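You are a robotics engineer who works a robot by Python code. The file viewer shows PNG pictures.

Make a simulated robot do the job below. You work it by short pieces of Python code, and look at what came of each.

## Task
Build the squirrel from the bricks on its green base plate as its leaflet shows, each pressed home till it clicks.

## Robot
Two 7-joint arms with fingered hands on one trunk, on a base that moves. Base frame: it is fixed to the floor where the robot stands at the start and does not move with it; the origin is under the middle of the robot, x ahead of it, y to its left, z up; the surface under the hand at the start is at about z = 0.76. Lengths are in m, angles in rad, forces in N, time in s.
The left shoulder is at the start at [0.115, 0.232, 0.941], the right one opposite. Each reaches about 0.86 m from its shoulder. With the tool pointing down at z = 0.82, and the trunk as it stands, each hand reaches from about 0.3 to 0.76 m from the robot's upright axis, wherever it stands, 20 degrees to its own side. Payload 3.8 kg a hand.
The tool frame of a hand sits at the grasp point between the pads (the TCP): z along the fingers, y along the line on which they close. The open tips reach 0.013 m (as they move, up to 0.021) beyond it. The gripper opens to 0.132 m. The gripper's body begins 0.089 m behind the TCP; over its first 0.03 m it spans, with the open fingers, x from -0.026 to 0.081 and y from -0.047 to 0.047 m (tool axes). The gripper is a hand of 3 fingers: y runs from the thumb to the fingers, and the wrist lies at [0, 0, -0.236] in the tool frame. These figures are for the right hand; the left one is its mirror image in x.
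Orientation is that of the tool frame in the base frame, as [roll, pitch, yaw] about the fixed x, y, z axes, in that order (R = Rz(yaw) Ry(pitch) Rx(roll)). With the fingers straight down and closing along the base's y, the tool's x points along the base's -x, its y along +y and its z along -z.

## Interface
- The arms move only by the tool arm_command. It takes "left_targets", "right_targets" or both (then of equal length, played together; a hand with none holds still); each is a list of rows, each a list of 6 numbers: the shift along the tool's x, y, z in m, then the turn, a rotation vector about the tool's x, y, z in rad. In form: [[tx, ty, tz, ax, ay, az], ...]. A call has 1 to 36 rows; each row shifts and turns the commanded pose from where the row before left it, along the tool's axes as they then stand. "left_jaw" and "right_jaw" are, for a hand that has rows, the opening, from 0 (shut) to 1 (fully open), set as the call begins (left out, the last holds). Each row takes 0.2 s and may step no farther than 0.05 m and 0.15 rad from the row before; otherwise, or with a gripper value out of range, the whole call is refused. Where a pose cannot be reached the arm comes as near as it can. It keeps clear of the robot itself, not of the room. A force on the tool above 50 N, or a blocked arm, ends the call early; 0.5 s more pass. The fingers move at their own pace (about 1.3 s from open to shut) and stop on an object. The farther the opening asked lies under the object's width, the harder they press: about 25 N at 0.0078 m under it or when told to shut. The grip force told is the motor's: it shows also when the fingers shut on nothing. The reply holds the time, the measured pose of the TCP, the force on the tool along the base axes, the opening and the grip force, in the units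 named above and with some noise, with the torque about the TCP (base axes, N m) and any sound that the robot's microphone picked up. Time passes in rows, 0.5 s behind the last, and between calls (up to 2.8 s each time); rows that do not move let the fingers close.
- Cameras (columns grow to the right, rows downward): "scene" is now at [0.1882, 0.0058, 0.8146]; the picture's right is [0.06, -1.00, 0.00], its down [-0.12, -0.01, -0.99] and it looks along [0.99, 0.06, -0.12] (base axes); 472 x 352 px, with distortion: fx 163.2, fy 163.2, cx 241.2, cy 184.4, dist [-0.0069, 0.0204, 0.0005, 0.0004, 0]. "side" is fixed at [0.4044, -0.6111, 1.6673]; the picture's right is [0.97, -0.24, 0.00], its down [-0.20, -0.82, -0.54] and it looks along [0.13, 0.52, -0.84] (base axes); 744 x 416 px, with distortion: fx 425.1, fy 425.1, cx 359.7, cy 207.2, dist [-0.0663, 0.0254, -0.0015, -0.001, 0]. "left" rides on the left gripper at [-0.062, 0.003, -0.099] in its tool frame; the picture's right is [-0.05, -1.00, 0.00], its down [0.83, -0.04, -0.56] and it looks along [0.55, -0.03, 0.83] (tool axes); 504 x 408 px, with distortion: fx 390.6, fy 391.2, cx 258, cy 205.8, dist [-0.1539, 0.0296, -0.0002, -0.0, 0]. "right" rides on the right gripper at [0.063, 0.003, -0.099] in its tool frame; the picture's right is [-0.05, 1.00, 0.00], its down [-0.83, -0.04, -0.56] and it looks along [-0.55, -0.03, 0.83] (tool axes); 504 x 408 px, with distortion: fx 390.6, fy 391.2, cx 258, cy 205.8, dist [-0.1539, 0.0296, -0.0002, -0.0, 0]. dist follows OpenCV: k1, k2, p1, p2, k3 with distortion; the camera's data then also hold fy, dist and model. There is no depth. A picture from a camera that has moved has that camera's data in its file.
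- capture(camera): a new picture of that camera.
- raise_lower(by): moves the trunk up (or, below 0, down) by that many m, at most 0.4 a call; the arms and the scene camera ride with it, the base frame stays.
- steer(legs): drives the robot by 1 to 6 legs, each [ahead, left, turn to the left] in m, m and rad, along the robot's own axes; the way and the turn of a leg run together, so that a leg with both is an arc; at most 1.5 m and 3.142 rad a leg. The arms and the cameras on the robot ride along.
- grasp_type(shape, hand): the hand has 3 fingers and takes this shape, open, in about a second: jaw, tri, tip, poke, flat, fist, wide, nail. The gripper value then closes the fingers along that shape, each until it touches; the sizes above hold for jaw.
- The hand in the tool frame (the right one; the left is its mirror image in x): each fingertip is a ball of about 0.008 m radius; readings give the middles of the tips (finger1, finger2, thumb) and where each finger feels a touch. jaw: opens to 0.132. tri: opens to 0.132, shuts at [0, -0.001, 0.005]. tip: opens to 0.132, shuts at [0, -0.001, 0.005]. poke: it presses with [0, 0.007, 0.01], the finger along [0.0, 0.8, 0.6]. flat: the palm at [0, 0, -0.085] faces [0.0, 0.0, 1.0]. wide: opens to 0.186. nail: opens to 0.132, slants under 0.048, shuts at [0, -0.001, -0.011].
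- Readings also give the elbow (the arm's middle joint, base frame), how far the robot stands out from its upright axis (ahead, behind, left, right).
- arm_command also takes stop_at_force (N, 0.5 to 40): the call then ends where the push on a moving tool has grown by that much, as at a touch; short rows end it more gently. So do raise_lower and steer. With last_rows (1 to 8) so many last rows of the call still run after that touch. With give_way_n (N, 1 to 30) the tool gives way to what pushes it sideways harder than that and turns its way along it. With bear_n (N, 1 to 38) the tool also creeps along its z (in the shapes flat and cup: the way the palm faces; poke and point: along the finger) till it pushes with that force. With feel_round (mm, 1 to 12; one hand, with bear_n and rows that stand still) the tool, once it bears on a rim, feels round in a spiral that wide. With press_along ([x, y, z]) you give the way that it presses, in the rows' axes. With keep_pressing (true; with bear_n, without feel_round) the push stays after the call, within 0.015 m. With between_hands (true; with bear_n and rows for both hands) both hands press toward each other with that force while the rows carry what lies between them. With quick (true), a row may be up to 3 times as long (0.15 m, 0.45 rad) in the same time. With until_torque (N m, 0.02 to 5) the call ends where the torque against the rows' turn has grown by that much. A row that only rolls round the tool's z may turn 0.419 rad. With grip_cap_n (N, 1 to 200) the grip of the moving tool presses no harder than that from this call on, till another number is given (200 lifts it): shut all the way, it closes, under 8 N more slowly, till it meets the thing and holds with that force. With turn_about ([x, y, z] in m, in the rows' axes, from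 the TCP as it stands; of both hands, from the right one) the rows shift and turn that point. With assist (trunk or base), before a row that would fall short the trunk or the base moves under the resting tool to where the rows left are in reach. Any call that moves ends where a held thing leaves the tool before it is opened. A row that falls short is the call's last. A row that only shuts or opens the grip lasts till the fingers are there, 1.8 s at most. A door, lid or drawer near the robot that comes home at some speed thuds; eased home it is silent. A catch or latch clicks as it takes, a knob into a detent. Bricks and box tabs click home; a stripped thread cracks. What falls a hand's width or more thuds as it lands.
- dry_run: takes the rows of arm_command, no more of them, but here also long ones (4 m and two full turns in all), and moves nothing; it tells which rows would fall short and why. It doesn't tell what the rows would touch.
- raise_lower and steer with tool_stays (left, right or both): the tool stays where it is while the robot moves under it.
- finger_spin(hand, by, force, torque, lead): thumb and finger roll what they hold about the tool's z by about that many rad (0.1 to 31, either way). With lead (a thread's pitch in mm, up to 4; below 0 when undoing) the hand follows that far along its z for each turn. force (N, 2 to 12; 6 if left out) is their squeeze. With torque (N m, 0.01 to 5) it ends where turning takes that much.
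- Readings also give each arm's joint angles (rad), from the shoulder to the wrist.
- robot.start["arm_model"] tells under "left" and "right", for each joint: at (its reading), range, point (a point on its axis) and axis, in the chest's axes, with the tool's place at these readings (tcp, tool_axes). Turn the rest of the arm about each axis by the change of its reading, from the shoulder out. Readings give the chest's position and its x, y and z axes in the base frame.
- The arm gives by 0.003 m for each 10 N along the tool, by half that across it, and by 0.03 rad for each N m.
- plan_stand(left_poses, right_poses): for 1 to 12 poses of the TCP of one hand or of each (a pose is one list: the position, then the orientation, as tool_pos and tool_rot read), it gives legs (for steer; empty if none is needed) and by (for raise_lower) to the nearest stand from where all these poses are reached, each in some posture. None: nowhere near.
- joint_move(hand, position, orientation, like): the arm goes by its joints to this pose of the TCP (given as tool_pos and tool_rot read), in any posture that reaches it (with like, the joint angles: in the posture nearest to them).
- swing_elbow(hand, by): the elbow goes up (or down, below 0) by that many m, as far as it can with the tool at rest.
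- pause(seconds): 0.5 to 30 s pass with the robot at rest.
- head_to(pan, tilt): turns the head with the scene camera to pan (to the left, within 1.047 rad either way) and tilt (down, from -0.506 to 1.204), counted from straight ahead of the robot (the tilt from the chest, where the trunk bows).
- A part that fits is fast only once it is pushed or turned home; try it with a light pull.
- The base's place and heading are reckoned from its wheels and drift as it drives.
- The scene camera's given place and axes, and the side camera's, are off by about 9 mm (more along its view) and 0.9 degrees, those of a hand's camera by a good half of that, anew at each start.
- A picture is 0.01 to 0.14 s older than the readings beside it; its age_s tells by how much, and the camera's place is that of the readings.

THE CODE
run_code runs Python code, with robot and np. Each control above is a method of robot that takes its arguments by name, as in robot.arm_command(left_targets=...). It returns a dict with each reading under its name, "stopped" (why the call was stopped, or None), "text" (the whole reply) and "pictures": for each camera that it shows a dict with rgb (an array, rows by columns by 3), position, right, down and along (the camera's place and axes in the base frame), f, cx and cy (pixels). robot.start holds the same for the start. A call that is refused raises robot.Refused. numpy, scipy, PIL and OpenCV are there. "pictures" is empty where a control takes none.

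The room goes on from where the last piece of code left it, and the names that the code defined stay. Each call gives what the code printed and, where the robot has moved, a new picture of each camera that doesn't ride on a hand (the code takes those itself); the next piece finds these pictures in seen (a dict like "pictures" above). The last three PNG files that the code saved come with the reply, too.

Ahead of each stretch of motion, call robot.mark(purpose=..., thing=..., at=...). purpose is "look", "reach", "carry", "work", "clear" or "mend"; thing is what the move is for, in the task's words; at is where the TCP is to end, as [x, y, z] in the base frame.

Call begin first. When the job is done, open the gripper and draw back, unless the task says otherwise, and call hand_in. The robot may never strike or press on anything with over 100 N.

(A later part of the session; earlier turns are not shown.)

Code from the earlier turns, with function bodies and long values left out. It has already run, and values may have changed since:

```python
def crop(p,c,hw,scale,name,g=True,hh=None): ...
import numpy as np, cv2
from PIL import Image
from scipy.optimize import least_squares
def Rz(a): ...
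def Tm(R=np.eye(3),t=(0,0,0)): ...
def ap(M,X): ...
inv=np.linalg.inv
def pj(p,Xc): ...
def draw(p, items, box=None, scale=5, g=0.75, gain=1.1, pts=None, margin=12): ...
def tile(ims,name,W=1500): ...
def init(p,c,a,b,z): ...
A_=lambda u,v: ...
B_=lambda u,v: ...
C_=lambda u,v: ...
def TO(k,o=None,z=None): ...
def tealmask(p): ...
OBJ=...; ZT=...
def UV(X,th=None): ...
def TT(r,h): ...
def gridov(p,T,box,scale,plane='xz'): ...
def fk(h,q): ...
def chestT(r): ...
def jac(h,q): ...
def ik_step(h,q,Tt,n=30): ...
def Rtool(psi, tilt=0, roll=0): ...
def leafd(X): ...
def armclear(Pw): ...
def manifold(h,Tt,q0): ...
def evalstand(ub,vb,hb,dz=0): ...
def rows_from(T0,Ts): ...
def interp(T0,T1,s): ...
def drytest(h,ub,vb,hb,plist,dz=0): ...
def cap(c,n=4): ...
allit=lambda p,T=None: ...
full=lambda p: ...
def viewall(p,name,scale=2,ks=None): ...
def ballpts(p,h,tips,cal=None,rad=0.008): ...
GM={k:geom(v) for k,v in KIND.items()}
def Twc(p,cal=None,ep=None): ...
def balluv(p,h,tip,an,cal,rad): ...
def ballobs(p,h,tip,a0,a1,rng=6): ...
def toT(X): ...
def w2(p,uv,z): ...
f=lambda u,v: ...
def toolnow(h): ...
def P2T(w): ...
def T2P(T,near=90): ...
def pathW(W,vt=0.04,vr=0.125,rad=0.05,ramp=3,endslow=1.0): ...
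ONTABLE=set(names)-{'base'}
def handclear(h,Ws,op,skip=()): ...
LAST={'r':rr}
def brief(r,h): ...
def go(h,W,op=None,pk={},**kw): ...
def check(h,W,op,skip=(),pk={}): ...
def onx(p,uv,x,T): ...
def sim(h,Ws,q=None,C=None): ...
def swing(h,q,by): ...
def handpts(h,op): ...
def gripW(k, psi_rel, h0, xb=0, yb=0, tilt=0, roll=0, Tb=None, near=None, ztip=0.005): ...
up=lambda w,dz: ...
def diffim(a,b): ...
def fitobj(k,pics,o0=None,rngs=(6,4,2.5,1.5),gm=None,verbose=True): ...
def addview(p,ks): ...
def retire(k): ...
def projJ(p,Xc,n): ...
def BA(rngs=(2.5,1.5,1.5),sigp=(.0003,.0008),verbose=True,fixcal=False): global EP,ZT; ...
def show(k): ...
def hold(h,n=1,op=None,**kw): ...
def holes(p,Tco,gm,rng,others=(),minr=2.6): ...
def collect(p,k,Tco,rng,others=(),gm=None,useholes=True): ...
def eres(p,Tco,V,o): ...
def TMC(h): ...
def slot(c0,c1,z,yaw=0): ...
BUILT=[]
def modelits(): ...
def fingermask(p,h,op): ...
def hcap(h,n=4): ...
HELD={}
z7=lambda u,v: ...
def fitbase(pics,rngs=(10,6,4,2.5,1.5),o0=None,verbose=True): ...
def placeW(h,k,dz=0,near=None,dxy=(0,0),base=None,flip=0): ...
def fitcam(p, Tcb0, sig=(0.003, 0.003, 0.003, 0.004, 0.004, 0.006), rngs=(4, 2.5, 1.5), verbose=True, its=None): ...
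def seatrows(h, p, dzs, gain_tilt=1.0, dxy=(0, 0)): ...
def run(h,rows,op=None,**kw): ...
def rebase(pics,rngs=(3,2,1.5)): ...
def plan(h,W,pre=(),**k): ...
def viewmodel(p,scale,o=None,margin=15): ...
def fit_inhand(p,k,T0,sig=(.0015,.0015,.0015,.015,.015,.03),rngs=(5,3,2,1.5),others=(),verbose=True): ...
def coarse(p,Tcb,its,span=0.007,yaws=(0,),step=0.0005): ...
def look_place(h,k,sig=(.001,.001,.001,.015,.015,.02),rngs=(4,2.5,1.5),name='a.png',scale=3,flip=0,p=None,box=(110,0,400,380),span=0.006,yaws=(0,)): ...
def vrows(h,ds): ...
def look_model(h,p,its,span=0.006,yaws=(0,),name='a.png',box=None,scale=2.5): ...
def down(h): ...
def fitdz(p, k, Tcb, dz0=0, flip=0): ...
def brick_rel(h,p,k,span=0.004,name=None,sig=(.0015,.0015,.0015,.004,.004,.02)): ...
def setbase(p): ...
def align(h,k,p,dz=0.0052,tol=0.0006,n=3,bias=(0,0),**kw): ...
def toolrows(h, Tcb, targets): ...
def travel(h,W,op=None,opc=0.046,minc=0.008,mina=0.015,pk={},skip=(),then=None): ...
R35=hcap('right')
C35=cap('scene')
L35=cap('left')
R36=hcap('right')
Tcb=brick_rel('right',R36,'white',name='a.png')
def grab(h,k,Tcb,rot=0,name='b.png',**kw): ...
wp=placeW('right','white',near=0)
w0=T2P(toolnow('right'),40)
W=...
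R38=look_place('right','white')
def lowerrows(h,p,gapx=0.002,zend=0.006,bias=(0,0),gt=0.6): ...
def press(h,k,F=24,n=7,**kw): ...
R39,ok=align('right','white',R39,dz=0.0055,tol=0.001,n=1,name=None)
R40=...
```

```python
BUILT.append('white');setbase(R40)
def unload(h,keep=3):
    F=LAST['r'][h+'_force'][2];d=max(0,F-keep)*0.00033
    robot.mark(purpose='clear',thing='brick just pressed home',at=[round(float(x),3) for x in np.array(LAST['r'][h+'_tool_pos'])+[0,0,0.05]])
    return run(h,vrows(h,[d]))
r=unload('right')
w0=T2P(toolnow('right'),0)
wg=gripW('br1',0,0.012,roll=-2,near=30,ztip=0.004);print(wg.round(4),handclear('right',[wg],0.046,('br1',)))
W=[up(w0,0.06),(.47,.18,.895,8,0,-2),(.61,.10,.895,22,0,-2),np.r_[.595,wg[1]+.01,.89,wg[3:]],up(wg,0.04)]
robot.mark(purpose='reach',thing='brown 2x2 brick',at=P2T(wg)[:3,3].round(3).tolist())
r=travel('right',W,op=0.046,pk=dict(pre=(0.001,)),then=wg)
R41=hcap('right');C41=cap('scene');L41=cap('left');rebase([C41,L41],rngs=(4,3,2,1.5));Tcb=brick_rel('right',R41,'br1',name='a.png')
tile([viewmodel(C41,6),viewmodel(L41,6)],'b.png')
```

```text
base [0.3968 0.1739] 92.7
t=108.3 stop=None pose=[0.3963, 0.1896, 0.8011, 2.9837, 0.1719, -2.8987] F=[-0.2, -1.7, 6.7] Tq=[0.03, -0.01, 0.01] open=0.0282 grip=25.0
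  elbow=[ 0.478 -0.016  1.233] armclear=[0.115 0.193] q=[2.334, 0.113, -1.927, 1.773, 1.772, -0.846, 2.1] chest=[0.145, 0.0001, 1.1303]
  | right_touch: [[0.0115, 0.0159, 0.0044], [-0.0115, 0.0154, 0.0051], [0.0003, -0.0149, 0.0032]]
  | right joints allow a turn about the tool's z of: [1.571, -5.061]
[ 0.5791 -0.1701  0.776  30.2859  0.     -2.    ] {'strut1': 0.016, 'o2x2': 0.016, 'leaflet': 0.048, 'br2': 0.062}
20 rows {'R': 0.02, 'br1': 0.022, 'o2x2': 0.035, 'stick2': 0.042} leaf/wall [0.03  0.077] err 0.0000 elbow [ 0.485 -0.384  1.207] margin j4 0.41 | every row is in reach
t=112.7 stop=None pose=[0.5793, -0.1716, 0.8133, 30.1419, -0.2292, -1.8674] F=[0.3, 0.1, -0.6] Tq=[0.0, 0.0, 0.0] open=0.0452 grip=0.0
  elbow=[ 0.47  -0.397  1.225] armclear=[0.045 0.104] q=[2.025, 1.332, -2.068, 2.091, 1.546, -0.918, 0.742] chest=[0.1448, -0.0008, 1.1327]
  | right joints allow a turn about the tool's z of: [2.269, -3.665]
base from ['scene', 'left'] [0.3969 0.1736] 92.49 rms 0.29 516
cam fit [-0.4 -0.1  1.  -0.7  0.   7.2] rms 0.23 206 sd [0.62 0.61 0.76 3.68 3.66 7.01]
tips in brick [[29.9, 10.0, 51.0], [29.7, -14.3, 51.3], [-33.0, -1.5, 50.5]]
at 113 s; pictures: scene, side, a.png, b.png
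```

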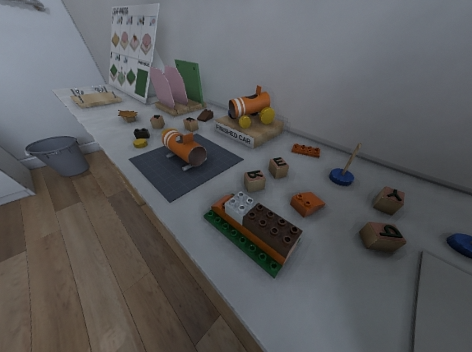

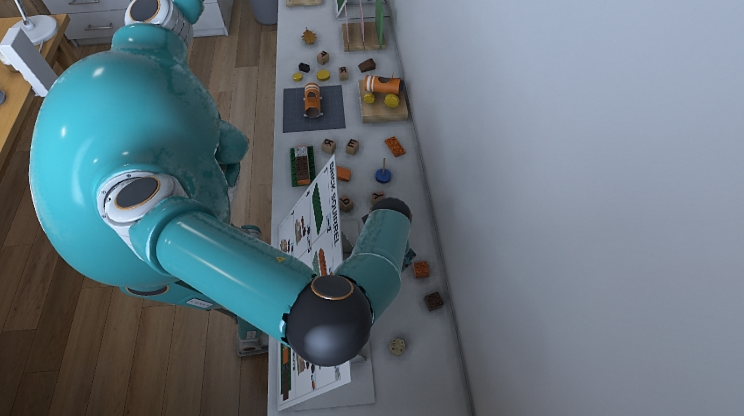

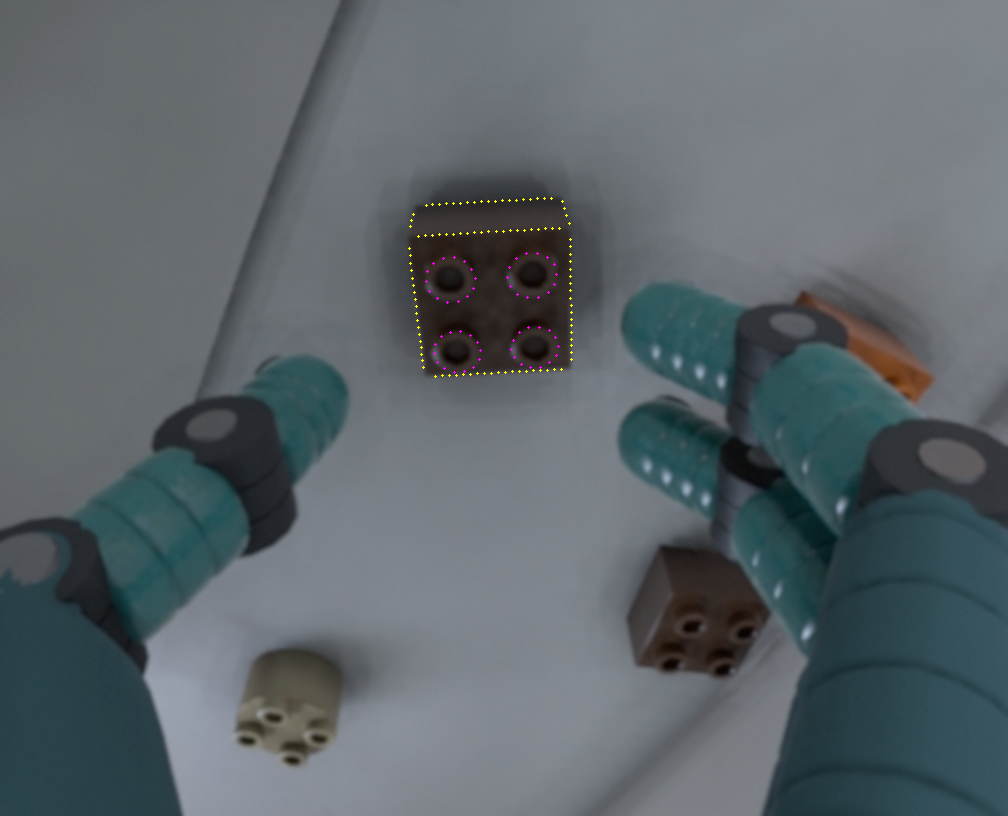

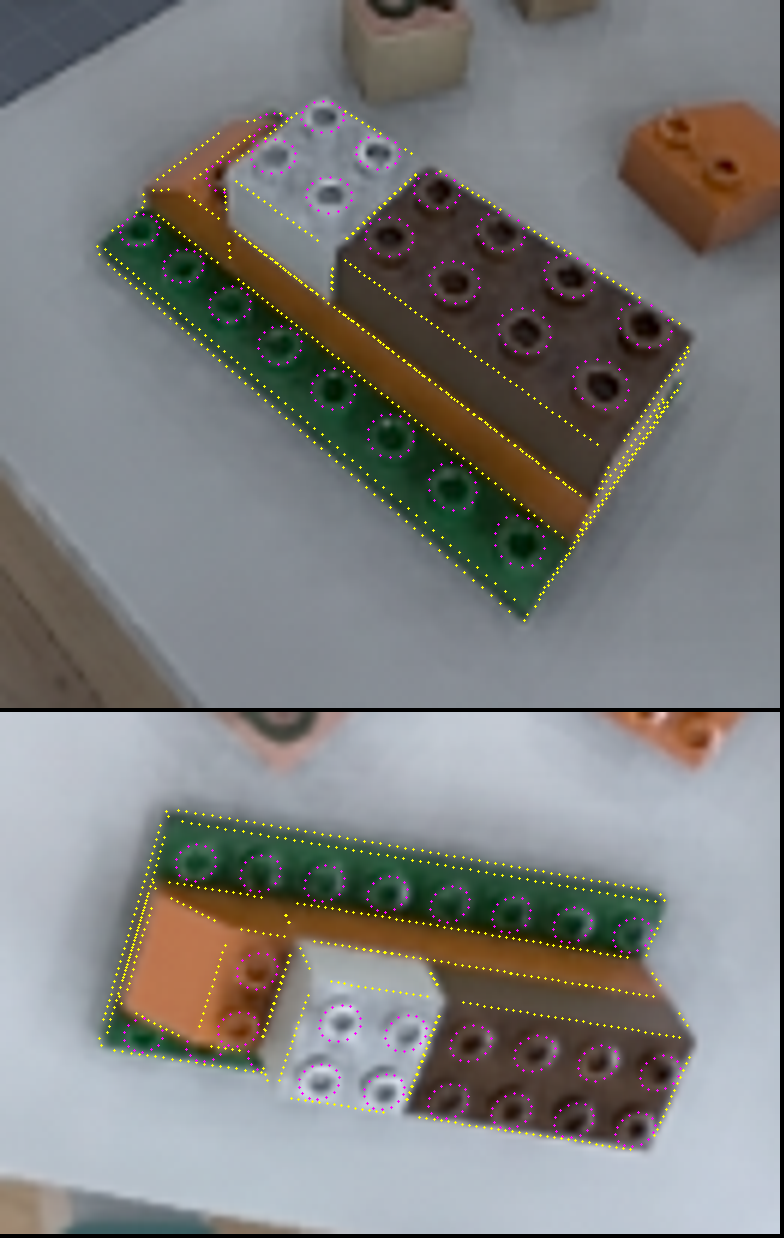

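```python
def setobj(k,p,Tcb):
    Tb=Twc(p)@Tcb;OBJ[k]=np.r_[Tb[:2,3],np.arctan2(Tb[1,0],Tb[0,0])];show(k)
setobj('br1',R41,Tcb)
wg=gripW('br1',0,0.012,roll=-2,near=30,ztip=0.004)
r=go('right',[up(wg,0.02),wg],pk=dict(vt=0.02,endslow=1.3))
R42=hcap('right');Tcb=brick_rel('right',R42,'br1')
tp=ap(inv(TMC('right')@Tcb),r['right_fingertips'])
assert abs(tp[2,1])<0.0025 and 0.009<tp[:,2].min() and tp[:,2].max()<0.0145
R43=grab('right','br1',Tcb,np.pi/2)
wp=placeW('right','br1',near=0);print(wp.round(4),handclear('right',[wp],0.03))
w0=T2P(toolnow('right'),30)
W=[up(w0,0.115)+[.012,0,0,0,0,0],(.615,.10,.89,20,0,-2),np.r_[wp[:2]+[.01,.01],0.885,wp[3:]],up(wp,0.022)]
robot.mark(purpose='carry',thing='brown 2x2 brick',at=P2T(wp)[:3,3].round(3).tolist())
r=travel('right',W,opc=0.03,minc=0.005)
R44=look_place('right','br1')
```

```text
br1 [ 0.5787 -0.1716] 29.94
t=113.9 stop=None pose=[0.5793, -0.1698, 0.7756, 30.0846, 0.1146, -1.9247] F=[1.2, -1.9, 3.7] Tq=[-0.1, 0.16, 0.04] open=0.0452 grip=0.0
  elbow=[ 0.486 -0.384  1.207] armclear=[0.031 0.104] q=[1.972, 1.258, -2.11, 2.053, 1.464, -0.843, 0.812] chest=[0.1458, -0.001, 1.1306]
  | right_touch: [-, -, [0.0014, -0.0363, 0.0148]]
  | right joints allow a turn about the tool's z of: [2.094, -3.84]
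cam fit [-0.3 -0.5  1.6 -0.9  0.5  3.8] rms 0.22 220 sd [0.49 0.51 0.45 3.78 3.75 5.84]
tips in brick [[32.0, 13.5, 13.0], [31.8, -10.8, 13.6], [-30.8, 1.7, 12.4]]
t=115.6 stop=None pose=[0.5797, -0.1687, 0.7741, 30.0846, 0.1146, -1.8101] F=[-0.3, -0.1, 1.9] Tq=[-0.04, 0.07, -0.01] open=0.0277 grip=24.6
  elbow=[ 0.486 -0.386  1.21 ] armclear=[0.03  0.105] q=[1.97, 1.257, -2.112, 2.053, 1.463, -0.843, 0.813] chest=[0.1458, -0.0009, 1.1305]
  | left_mean force: [0.1, 0.1, -0.15]
  | right_mean force: [-1.01, -0.84, 3.71]
  | right_touch: [[0.0121, 0.0158, 0.0054], [-0.0109, 0.0157, 0.0045], [0.0003, -0.0182, 0.0051]]
  | right joints allow a turn about the tool's z of: [2.094, -3.84]
in hand br1 shift mm [ 1.61 -0.27  2.7 ] turn deg [-0.11  0.2   0.75] rms 0.23 204
tips in brick [[13.4, -22.0, 9.7], [-11.0, -21.6, 9.9], [1.0, 21.5, 10.5]]
[ 0.4005  0.1268  0.8191  2.0554 -0.0946 -1.7267] {'oslope3': 0.049, 'R': 0.073, 'b': 0.081, 'leaflet': 0.093}
18 rows {'strut1': 0.019, 'o2x2': 0.022, 'stick1': 0.039, 'stick2': 0.04} leaf/wall [0.032 0.075] err 0.0000 elbow [ 0.494 -0.075  1.274] margin j4 0.42 | every row is in reach
t=119.6 stop=None pose=[0.3986, 0.1274, 0.84, 2.4107, -0.0573, -1.7528] F=[0.7, 0.2, 0.2] Tq=[-0.01, 0.02, -0.01] open=0.0272 grip=25.5
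  elbow=[ 0.495 -0.077  1.272] armclear=[0.104 0.171] q=[2.368, 0.335, -1.906, 2.033, 1.721, -0.857, 2.152] chest=[0.1457, -0.0008, 1.1308]
  | right_touch: [[0.0124, 0.0149, 0.0044], [-0.0103, 0.0152, 0.0052], [0.0004, -0.0176, 0.0037]]
  | right joints allow a turn about the tool's z of: [0.873, -5.061]
in hand br1 shift mm [ 0.24 -0.18  0.44] turn deg [ 0.18 -0.11 -0.65] rms 0.16 180
coarse [1.  1.5 0. ]
cam fit [-0.3  0.1  0.3 -0.3  1.3  1.2] rms 0.27 430 sd [0.35 0.46 0.31 2.92 1.84 2.58]
OFF SEAT mm [ 0.15  0.93 20.12] deg [ 0.33  0.03 -0.23]
at 120 s; pictures: scene, side, b.png, a.png
```

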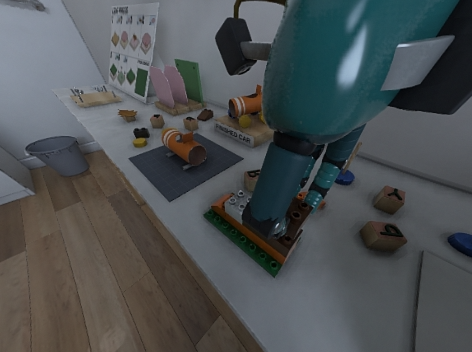

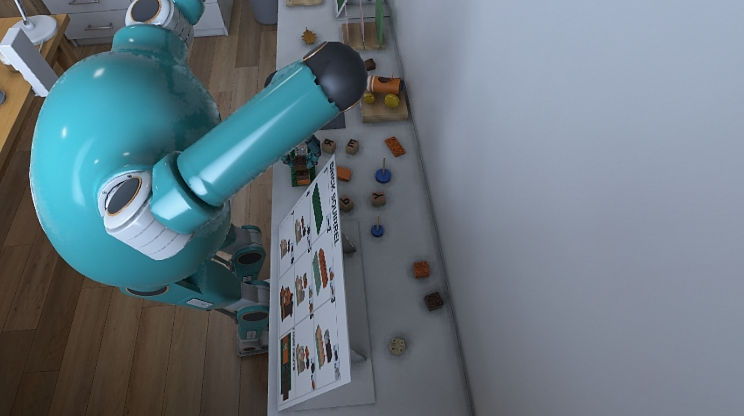

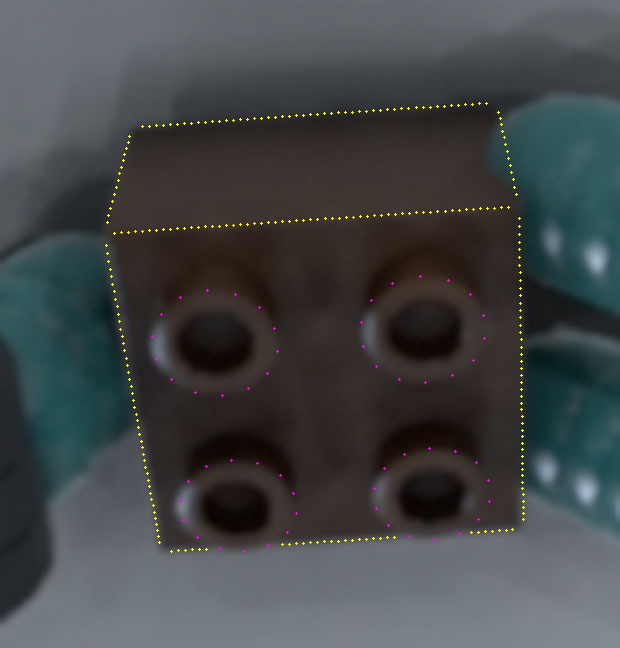

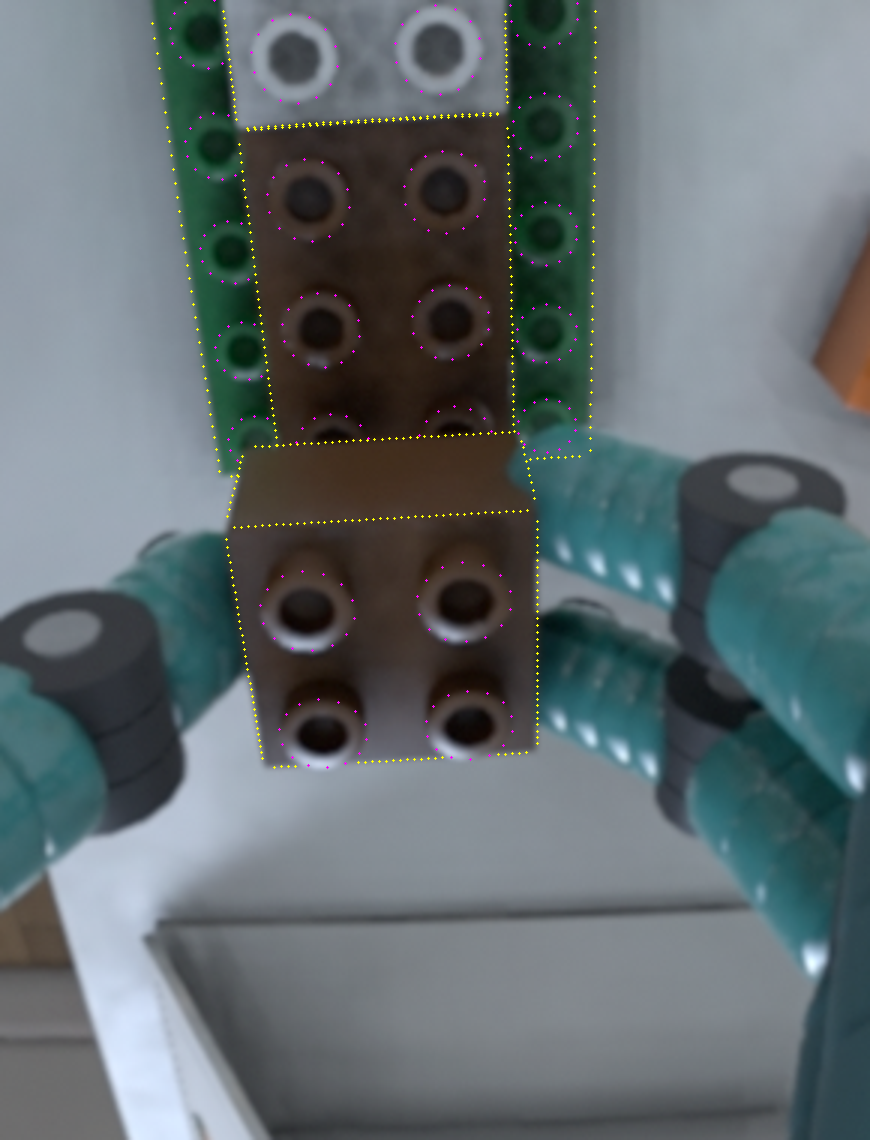

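```python
setbase(R44)
r=run('right',lowerrows('right',R44,0.0))
R45=look_place('right','br1',name=None,span=0.004)
robot.mark(purpose='work',thing='brown 2x2 brick',at=P2T(wp)[:3,3].round(3).tolist())
R45,ok=align('right','br1',R45,dz=0.0055,tol=0.001,n=1,name=None)
if ok: r,R46=press('right','br1')
```

```text
base [0.3954 0.1742] 92.47
t=120.9 stop=None pose=[0.402, 0.1275, 0.8267, 2.3534, -0.4011, -1.982] F=[-0.6, -1.2, -0.5] Tq=[0.0, -0.02, 0.02] open=0.0272 grip=24.7
  elbow=[ 0.497 -0.071  1.261] armclear=[0.094 0.169] q=[2.347, 0.319, -1.93, 2.025, 1.677, -0.838, 2.175] chest=[0.1458, -0.0009, 1.1308]
  | right_touch: [[0.0112, 0.0148, 0.0054], [-0.0108, 0.015, 0.0054], [-0.0003, -0.0164, 0.004]]
  | right joints allow a turn about the tool's z of: [1.571, -5.061]
in hand br1 shift mm [0.05 0.04 0.08] turn deg [ 0.26  0.01 -0.04] rms 0.15 177
coarse [ 0.5 -1.   0. ]
cam fit [0.1 0.1 0.8 0.2 1.  0.7] rms 0.27 421 sd [0.3  0.4  0.28 2.8  1.71 2.45]
OFF SEAT mm [ 0.97 -1.5   7.46] deg [ 0.3  -0.45 -0.33]
   F [-0.8, 0.0, -0.4] None
in hand br1 shift mm [-0.03  0.   -0.03] turn deg [ 0.09  0.04 -0.07] rms 0.16 182
coarse [ 0.  -0.5  0. ]
cam fit [-0.1  0.3 -0.6  0.5  2.8  0.8] rms 0.28 427 sd [0.3  0.39 0.27 2.62 1.76 2.46]
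OFF SEAT mm [-0.54 -0.87  5.15] deg [ 0.24 -0.3  -0.32]
t=123.0 stop=None pose=[0.4003, 0.1269, 0.8181, 2.468, -0.5157, -2.2112] F=[0.0, -4.6, 22.8] Tq=[-0.02, -0.02, 0.02] open=0.0283 grip=25.4
  elbow=[ 0.496 -0.067  1.259] armclear=[0.09  0.172] q=[2.342, 0.295, -1.957, 2.019, 1.653, -0.812, 2.196] chest=[0.1445, -0.0004, 1.1305]
  | left_mean force: [-0.13, 0.12, -0.03]
  | right_mean force: [-0.17, -3.17, 16.82]
  | right_touch: [[0.0125, 0.0155, 0.0039], [-0.0113, 0.0146, 0.0038], [-0.0002, -0.0158, 0.0042]]
  | right joints allow a turn about the tool's z of: [1.571, -5.061]
  | heard: click
in hand br1 shift mm [ 0.06 -0.15  2.08] turn deg [-0.28  0.49  0.47] rms 0.18 149
coarse [-1. -2.  0.]
cam fit [-0.4  0.4 -1.   0.   2.9 -2.8] rms 0.29 417 sd [0.27 0.37 0.26 2.74 1.68 2.36]
OFF SEAT mm [-0.32  0.06 -0.61] deg [-0.11  0.01 -0.04]
tips in brick [[12.8, -21.0, 8.5], [-11.2, -21.4, 7.4], [0.9, 20.3, 7.7]]
at 123 s; pictures: scene, side, a.png
```

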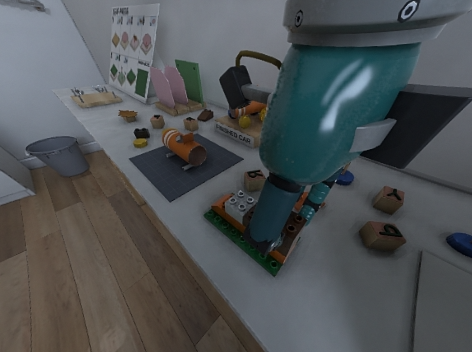

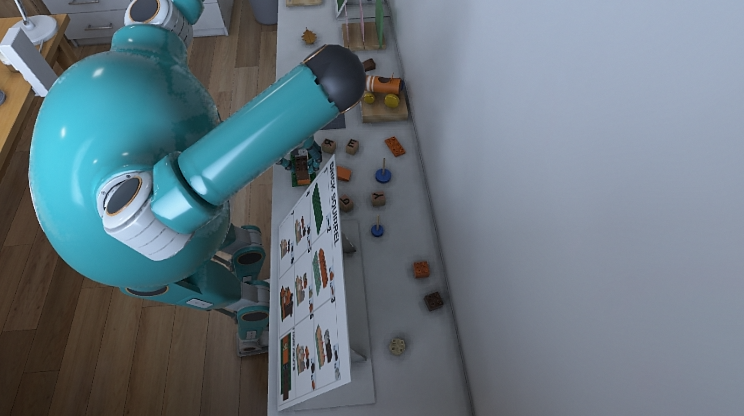

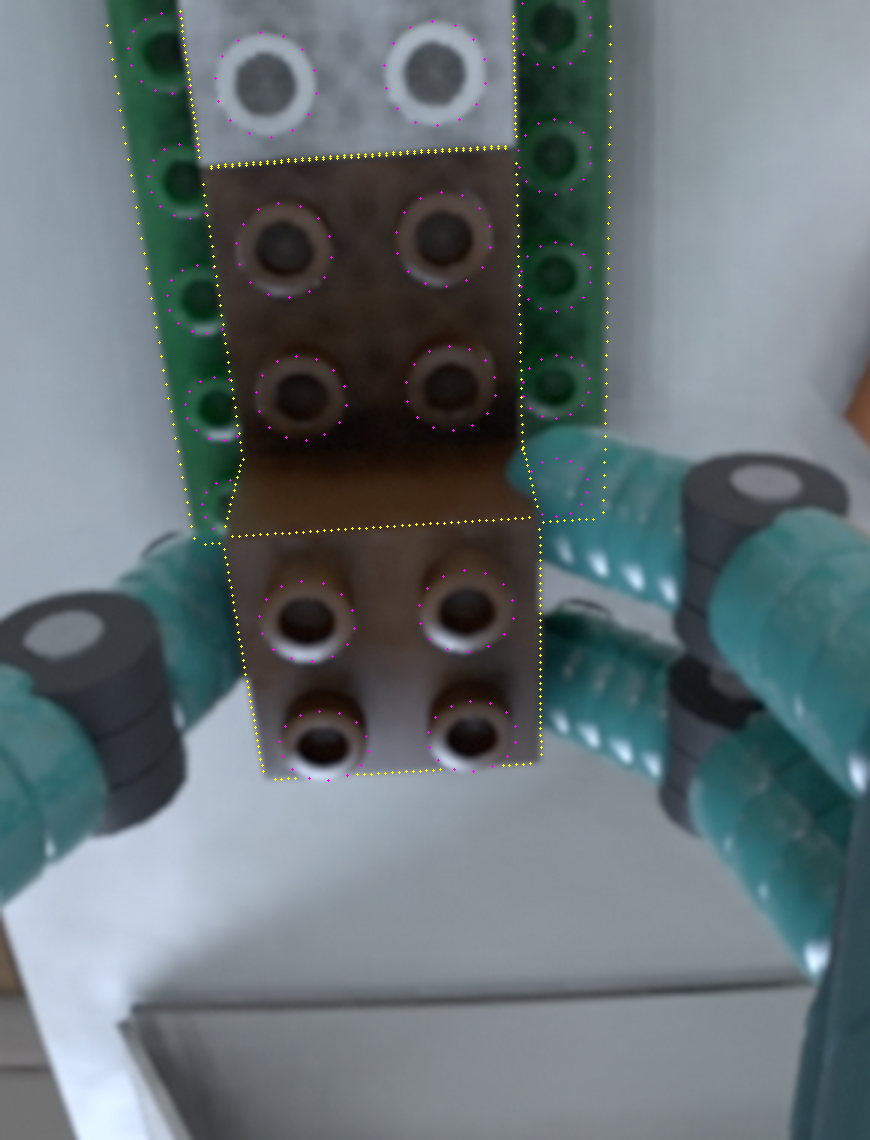

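```python
BUILT.append('br1');setbase(R46)
r=unload('right')
w0=T2P(toolnow('right'),0)
o=fitobj('tan',[R41],rngs=(4,3,2,1.5),verbose=True)
wt=np.r_[toT([*OBJ['tan'][:2],0])[:2],0.776,-5,0,-2]
W=[up(w0,0.055),(.47,.135,.895,2,0,-2),(.615,.09,.895,0,0,-2),np.r_[.615,-.2,.895,-5,0,-2],np.r_[wt[0]+.008,wt[1],.885,wt[3:]]]
robot.mark(purpose='reach',thing='tan round brick',at=P2T(wt)[:3,3].round(3).tolist())
r=travel('right',W,op=0.046,pk=dict(pre=(0.001,)),then=wt)
R47=hcap('right');C47=cap('scene');L47=cap('left');rebase([C47,L47],rngs=(4,3,2,1.5));viewall(R47,'a.png',2,ks=['tan','br2'])
show('oplate');OBJ['oplate']=fitobj('oplate',[C47],rngs=(3,2,1.5))
wl=T2P(toolnow('left'));print(wl.round(3))
Ws=pathW([wl,(.63,.24,1.0,170,0,0),(.645,.217,.86,201.6,0,0),(.65,.217,.765,201.6,0,0)]);q,s_=sim('left',Ws);print(s_,q.round(2))
for W2 in ([(.64,.217,.87,200,0,0),(.396,.19,.87,182.5,0,0)],[(.396,.19,.805,182.5,0,0)]):
    Ws=pathW([Ws[-1]]+W2);q,s_=sim('left',Ws,q);print(s_,q.round(2))
```

```text
base [0.3973 0.1735] 92.69
t=123.6 stop=None pose=[0.3994, 0.1279, 0.8189, 2.468, -0.4011, -2.2112] F=[0.4, -1.3, 8.5] Tq=[-0.04, -0.03, 0.02] open=0.0275 grip=24.7
  elbow=[ 0.496 -0.07   1.258] armclear=[0.092 0.171] q=[2.344, 0.297, -1.951, 2.019, 1.658, -0.817, 2.192] chest=[0.145, -0.0001, 1.1304]
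  | right_touch: [[0.0124, 0.0145, 0.0041], [-0.0104, 0.0152, 0.0057], [-0.0003, -0.0164, 0.0039]]
  | right joints allow a turn about the tool's z of: [1.571, -5.061]
tan uv [ 0.584  -0.3279] yaw -5.28 rms 0.28 75
21 rows {'strut2': 0.035, 'wall': 0.042, 'oslope3': 0.043, 'stick2': 0.045} leaf/wall [0.019 0.07 ] err 0.0000 elbow [ 0.408 -0.458  1.22 ] margin j3 0.25 | every row is in reach
t=128.2 stop=None pose=[0.5971, -0.3266, 0.884, -4.5221, 0.2865, -2.0966] F=[-0.7, -0.4, -0.4] Tq=[-0.01, 0.0, 0.02] open=0.0462 grip=0.1
  elbow=[ 0.36  -0.478  1.24 ] armclear=[0.088 0.089] q=[2.215, 1.763, -2.159, 2.002, 1.7, -1.126, 0.803] chest=[0.1461, -0.0002, 1.131]
  | right joints allow a turn about the tool's z of: [2.094, -3.665]
base from ['scene', 'left'] [0.3966 0.1734] 92.28 rms 0.25 536
oplate [0.6516 0.2182] 111.59
oplate uv [0.6514 0.218 ] yaw 111.17 rms 0.11 20
[ 5.7200e-01  3.7800e-01  1.1620e+00  9.8981e+01 -9.8000e-02  2.0100e-01]
leaf/wall [0.235 0.027] err 0.0000 elbow [0.441 0.406 1.102] margin j6 0.02 [ 1.69  0.75 -1.55  1.37 -1.59  1.23  1.22]
leaf/wall [0.18  0.028] err 0.0000 elbow [0.389 0.481 1.177] margin j4 0.02 [ 1.83  1.09 -1.51  2.49 -1.66  1.34  1.69]
leaf/wall [0.174 0.271] err 0.0000 elbow [0.396 0.475 1.131] margin j4 0.03 [ 1.69  1.02 -1.62  2.43 -1.88  1.29  1.71]
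at 128 s; pictures: scene, side, a.png
```

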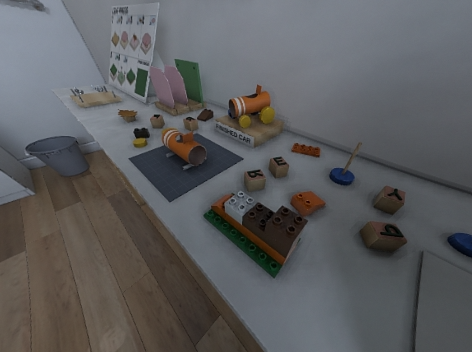

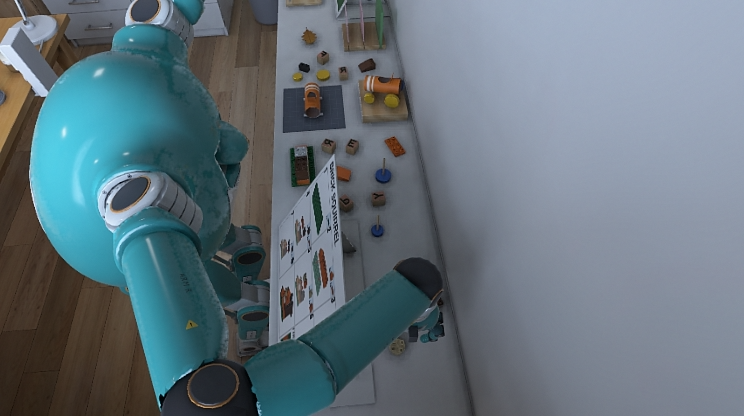

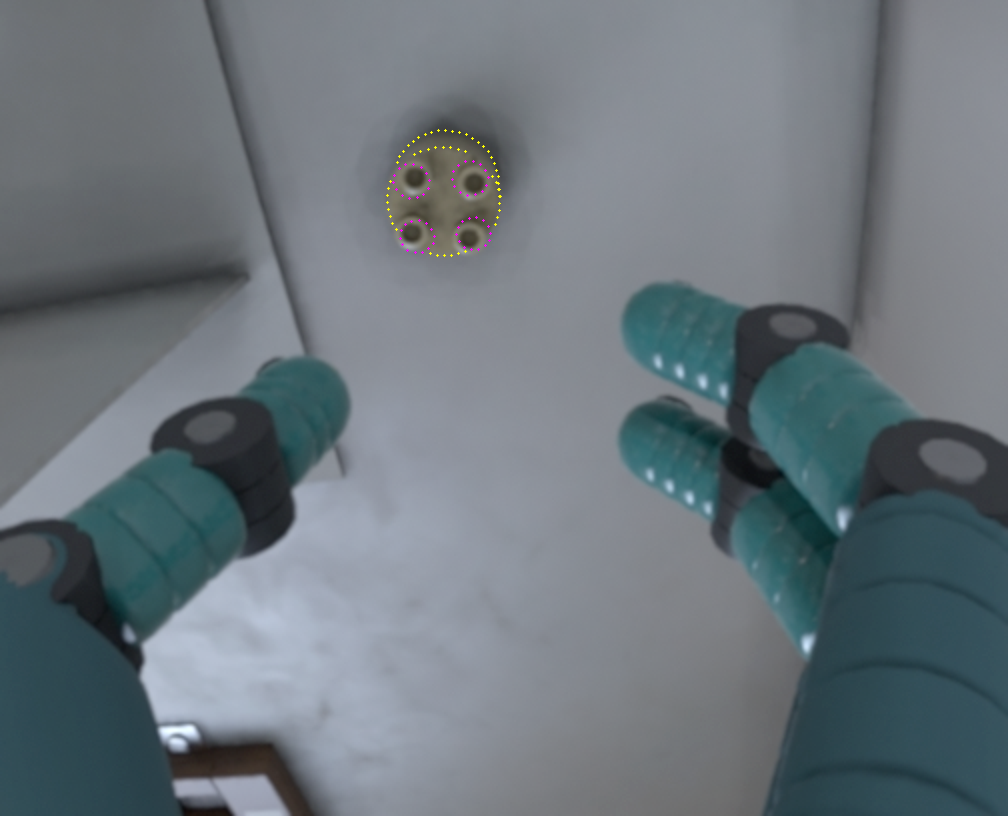

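```python
wo=gripW('oplate',90,0.004,near=200,ztip=0);print(wo.round(4))
robot.mark(purpose='reach',thing='orange 2x4 plate',at=P2T(wo)[:3,3].round(3).tolist())
r=robot.grasp_type(shape='nail',hand='left');brief(r,'left');print(r['left_fingertips'])
W=[(.615,.25,1.0,170,0,0),np.r_[wo[0]-.018,wo[1]-.006,.89,wo[3:]],np.r_[wo[0]-.014,wo[1]-.005,.835,wo[3:]]]
Ws,rows=plan('left',W);print(handclear('left',Ws[:6],0.132),handclear('left',Ws[6:],0.05))
r=travel('left',W,op=0.042,opc=0.05)
print(r['left_fingertips'])
L48=cap('left');C48=cap('scene');viewall(L48,'a.png',2.5,ks=['oplate']);crop(C48,(305,105),75,7,'b.png')
```

```text
[  0.6514   0.218    0.764  201.1691   0.       0.    ]
t=129.1 stop=None pose=[0.5726, 0.3784, 1.1615, 98.8395, -0.0573, 0.2058] F=[1.1, -0.5, 0.8] Tq=[0.01, 0.03, 0.0] open=0.132 grip=0.0
  elbow=[0.331 0.5   1.264] armclear=[0.391 0.104] q=[2.122, 1.295, -1.166, 1.449, -1.246, 1.997, -0.843] chest=[0.1461, -0.0002, 1.131]
[[-0.0121, 0.0741, 0.005], [0.0118, 0.0746, 0.0049], [0.0002, -0.0756, 0.0035]]
{'wall': 0.045, 'fincar': 0.21, 'carC': 0.26, 'carB': 0.276} {'wall': 0.021, 'oplate': 0.052, 'E': 0.052, 'stick1': 0.056}
19 rows {'wall': 0.021, 'oplate': 0.052, 'E': 0.052, 'stick1': 0.056} leaf/wall [0.229 0.04 ] err 0.0000 elbow [0.435 0.421 1.143] margin j6 0.02 | every row is in reach
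t=133.2 stop=None pose=[0.6372, 0.2134, 0.8362, 201.1804, -0.1146, 0.1485] F=[0.0, -0.9, 0.1] Tq=[-0.01, -0.03, 0.02] open=0.0398 grip=0.1
  elbow=[0.433 0.418 1.161] armclear=[0.229 0.04 ] q=[1.857, 0.836, -1.623, 1.51, -1.457, 1.248, 1.262] chest=[0.1452, -0.0008, 1.1322]
  | left joints allow a turn about the tool's z of: [4.189, -1.745]
[[-0.0118, 0.0287, -0.0109], [0.0123, 0.0289, -0.0109], [0.0002, -0.0301, -0.0116]]
at 133 s; pictures: scene, side, a.png, b.png
```

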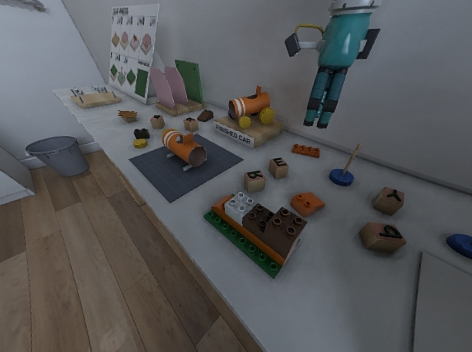

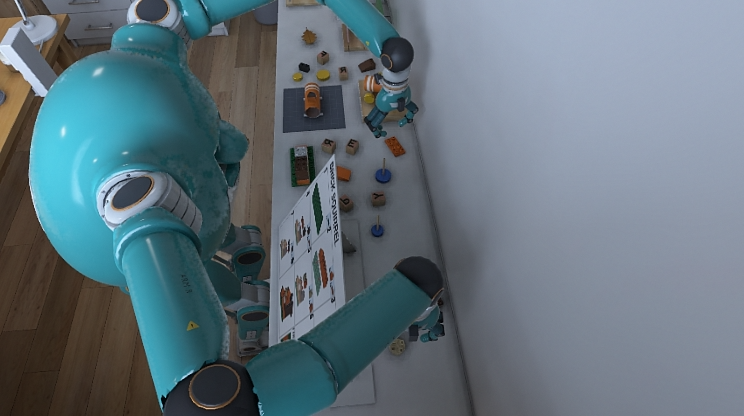

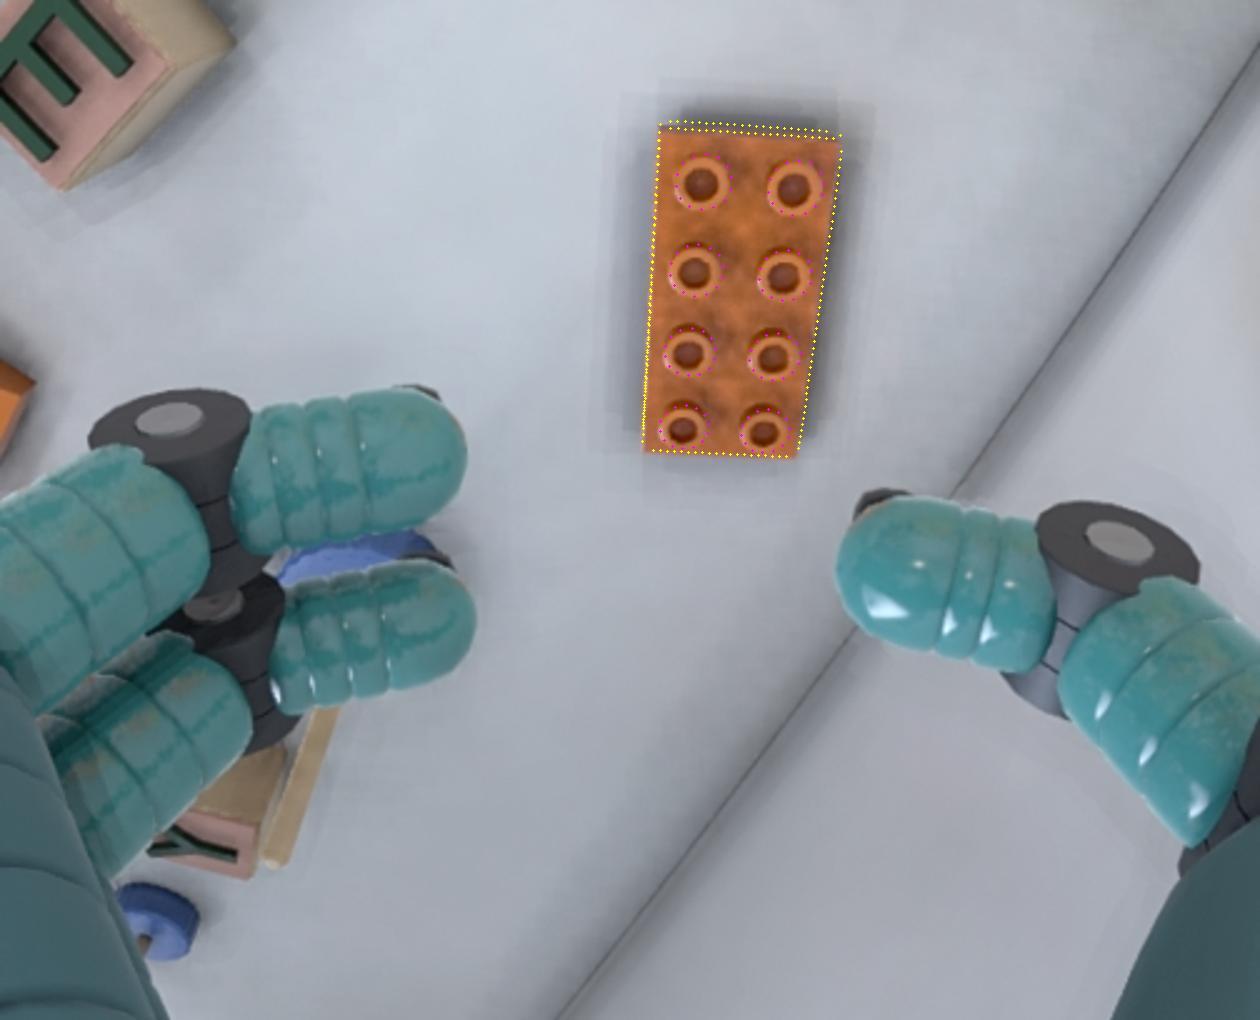

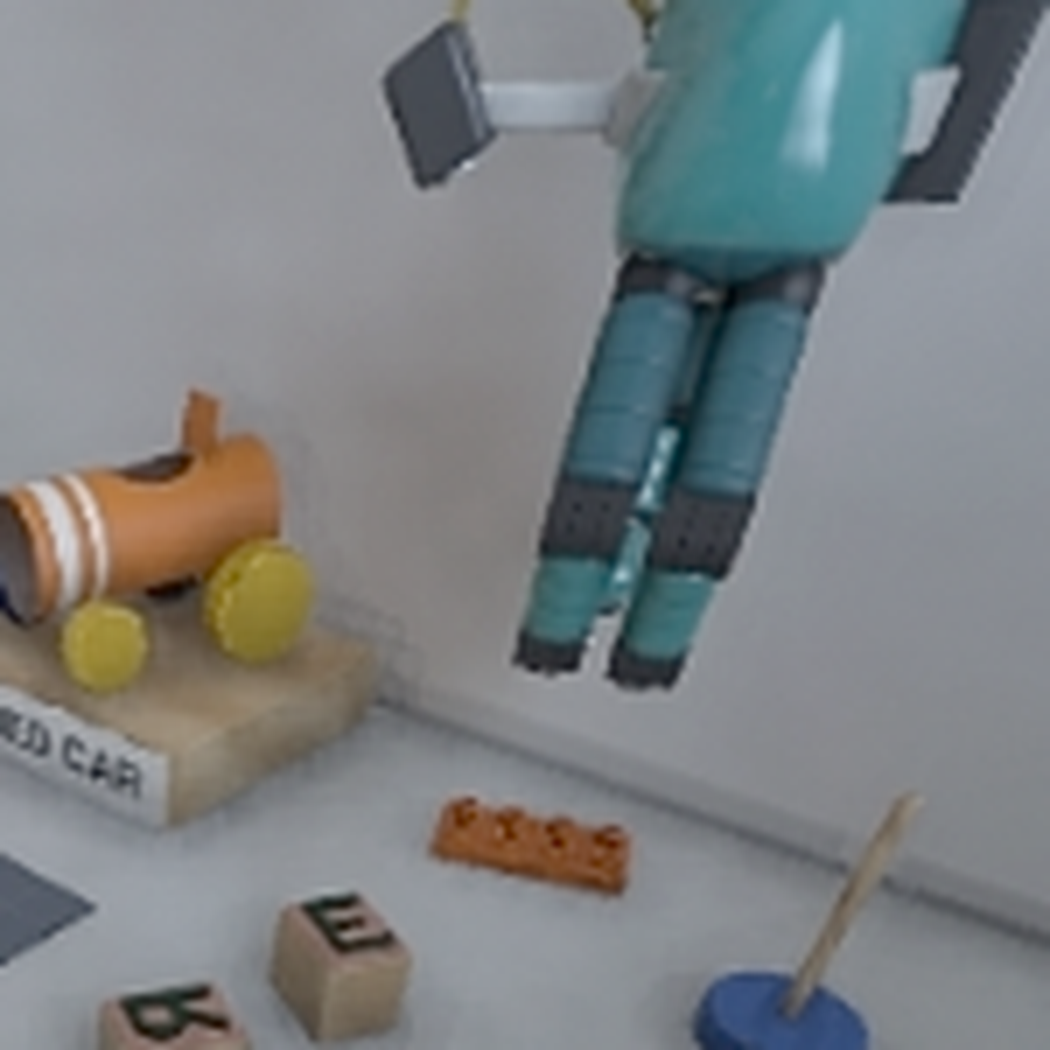

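```python
Tl=TMC('left')
dt=onx(L48,f(1120,541),-.0125,Tl);df=onx(L48,f(169,419),-.0225,Tl);print('DIP',dt.round(4),df.round(4))
def pip(dip,base,l1,l2):
    s=least_squares(lambda p:[np.hypot(*(p-base))-l1,np.hypot(*(p-dip))-l2],[0.06,-0.055]);return s.x
for base in ((0.025,-0.095),(0.022,-0.092),(0.03,-0.09)):
    base=np.array(base);l1=np.hypot(*(np.array([.0525,-.05])-base));print(base,l1.round(4),pip(np.array([-dt[1],dt[2]]),base,l1,0.032).round(4),pip(df[1:],base,l1,0.032).round(4))
S48=cap('side');S48['ep']=0;T=toolnow('left');Tc=inv(Twc(S48))@T
pts=pj(S48,ap(Tc,[[0,y,z] for y in (-.08,-.07,-.06,-.05,.05,.06,.07,.08) for z in (-.055,)]+[[0,-.03,-.0116],[0,dt[1],dt[2]]]))
Image.fromarray(draw(S48,[],box=(355,80,430,145),scale=14,pts=pts)).save('a.png')
print('wall',[w2(L48,f(*q),ZT) for q in ((1250,55),(1000,435),(600,965))])
L48['mask']=tealmask(L48);Tcb=brick_rel('left',L48,'oplate');setobj('oplate',L48,Tcb)
```

```text
DIP [-0.0125 -0.0487 -0.022 ] [-0.0225  0.0469 -0.0234]
[ 0.025 -0.095] 0.0527 [ 0.0568 -0.0529] [ 0.0576 -0.0535]
[ 0.022 -0.092] 0.0519 [ 0.0563 -0.0531] [ 0.0571 -0.0537]
[ 0.03 -0.09] 0.0459 [ 0.057  -0.0529] [ 0.0578 -0.0535]
wall [array([0.716, 0.3  ]), array([0.718, 0.214]), array([ 0.716, -0.007])]
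cam fit [-0.  -0.9  1.2 -4.1  3.3 -1.5] rms 0.25 327 sd [0.99 1.13 0.43 5.81 4.8  4.17]
tips in brick [[13.0, 44.5, 88.8], [-11.1, 44.8, 88.8], [0.8, -14.2, 89.5]]
oplate [0.6518 0.217 ] 111.34
at 133 s; pictures: a.png
```

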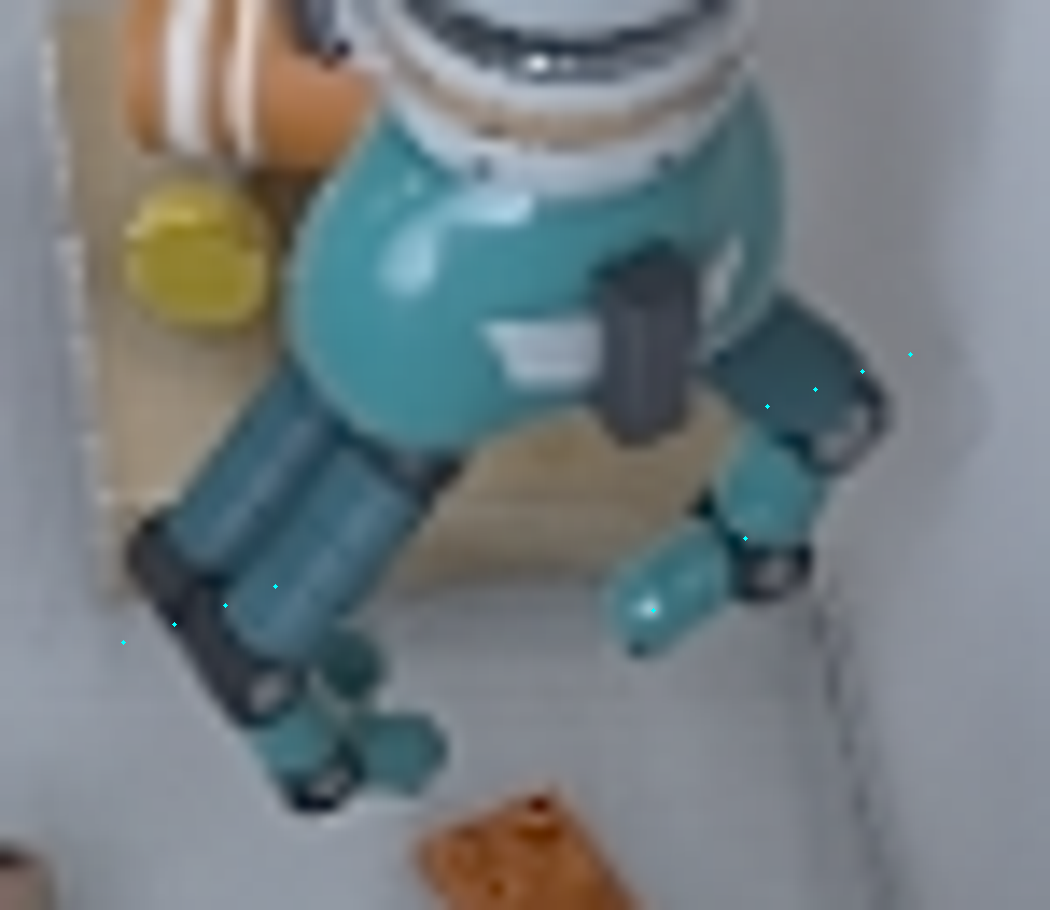

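```python
robot.mark(purpose='reach',thing='orange 2x4 plate',at=P2T(gripW('oplate',90,0.016,yb=0.018,near=200,ztip=0))[:3,3].round(3).tolist())
wh=gripW('oplate',90,0.04,yb=0.018,near=200,ztip=0);print(wh.round(4))
r=go('left',[wh],op=0.076,pk=dict(vt=0.02));print(r['left_fingertips'])
L49=cap('left');Tcb=brick_rel('left',L49,'oplate',name='a.png')
S49=cap('side');S49['ep']=0;Tc=inv(Twc(S49))@toolnow('left')
pts=pj(S49,ap(Tc,[[0,y,z] for y in (-.08,-.07,-.06,-.05,.05,.06,.07,.08) for z in (-.052,)]))
Image.fromarray(draw(S49,[],box=(355,95,430,160),scale=12,pts=pts)).save('b.png')
```

```text
[  0.6351   0.2105   0.8    201.3449   0.       0.    ]
t=134.7 stop=None pose=[0.6353, 0.2112, 0.799, 201.1231, -0.2292, 0.2631] F=[-0.2, 0.0, -0.1] Tq=[0.02, 0.01, -0.01] open=0.0764 grip=0.1
  elbow=[0.439 0.413 1.142] armclear=[0.222 0.041] q=[1.803, 0.796, -1.642, 1.482, -1.504, 1.196, 1.272] chest=[0.1452, -0.0007, 1.1322]
  | left joints allow a turn about the tool's z of: [4.189, -1.745]
[[-0.0128, 0.0465, 0.0053], [0.0122, 0.0455, 0.0044], [0.0001, -0.0466, 0.0036]]
cam fit [ 0.1 -1.7  1.4 -9.7  1.9  1.7] rms 0.32 371 sd [0.67 1.05 0.3  6.55 4.15 3.66]
tips in brick [[11.4, 64.9, 34.6], [-13.6, 64.0, 35.3], [-1.7, -28.2, 36.3]]
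at 135 s; pictures: scene, side, a.png, b.png
```

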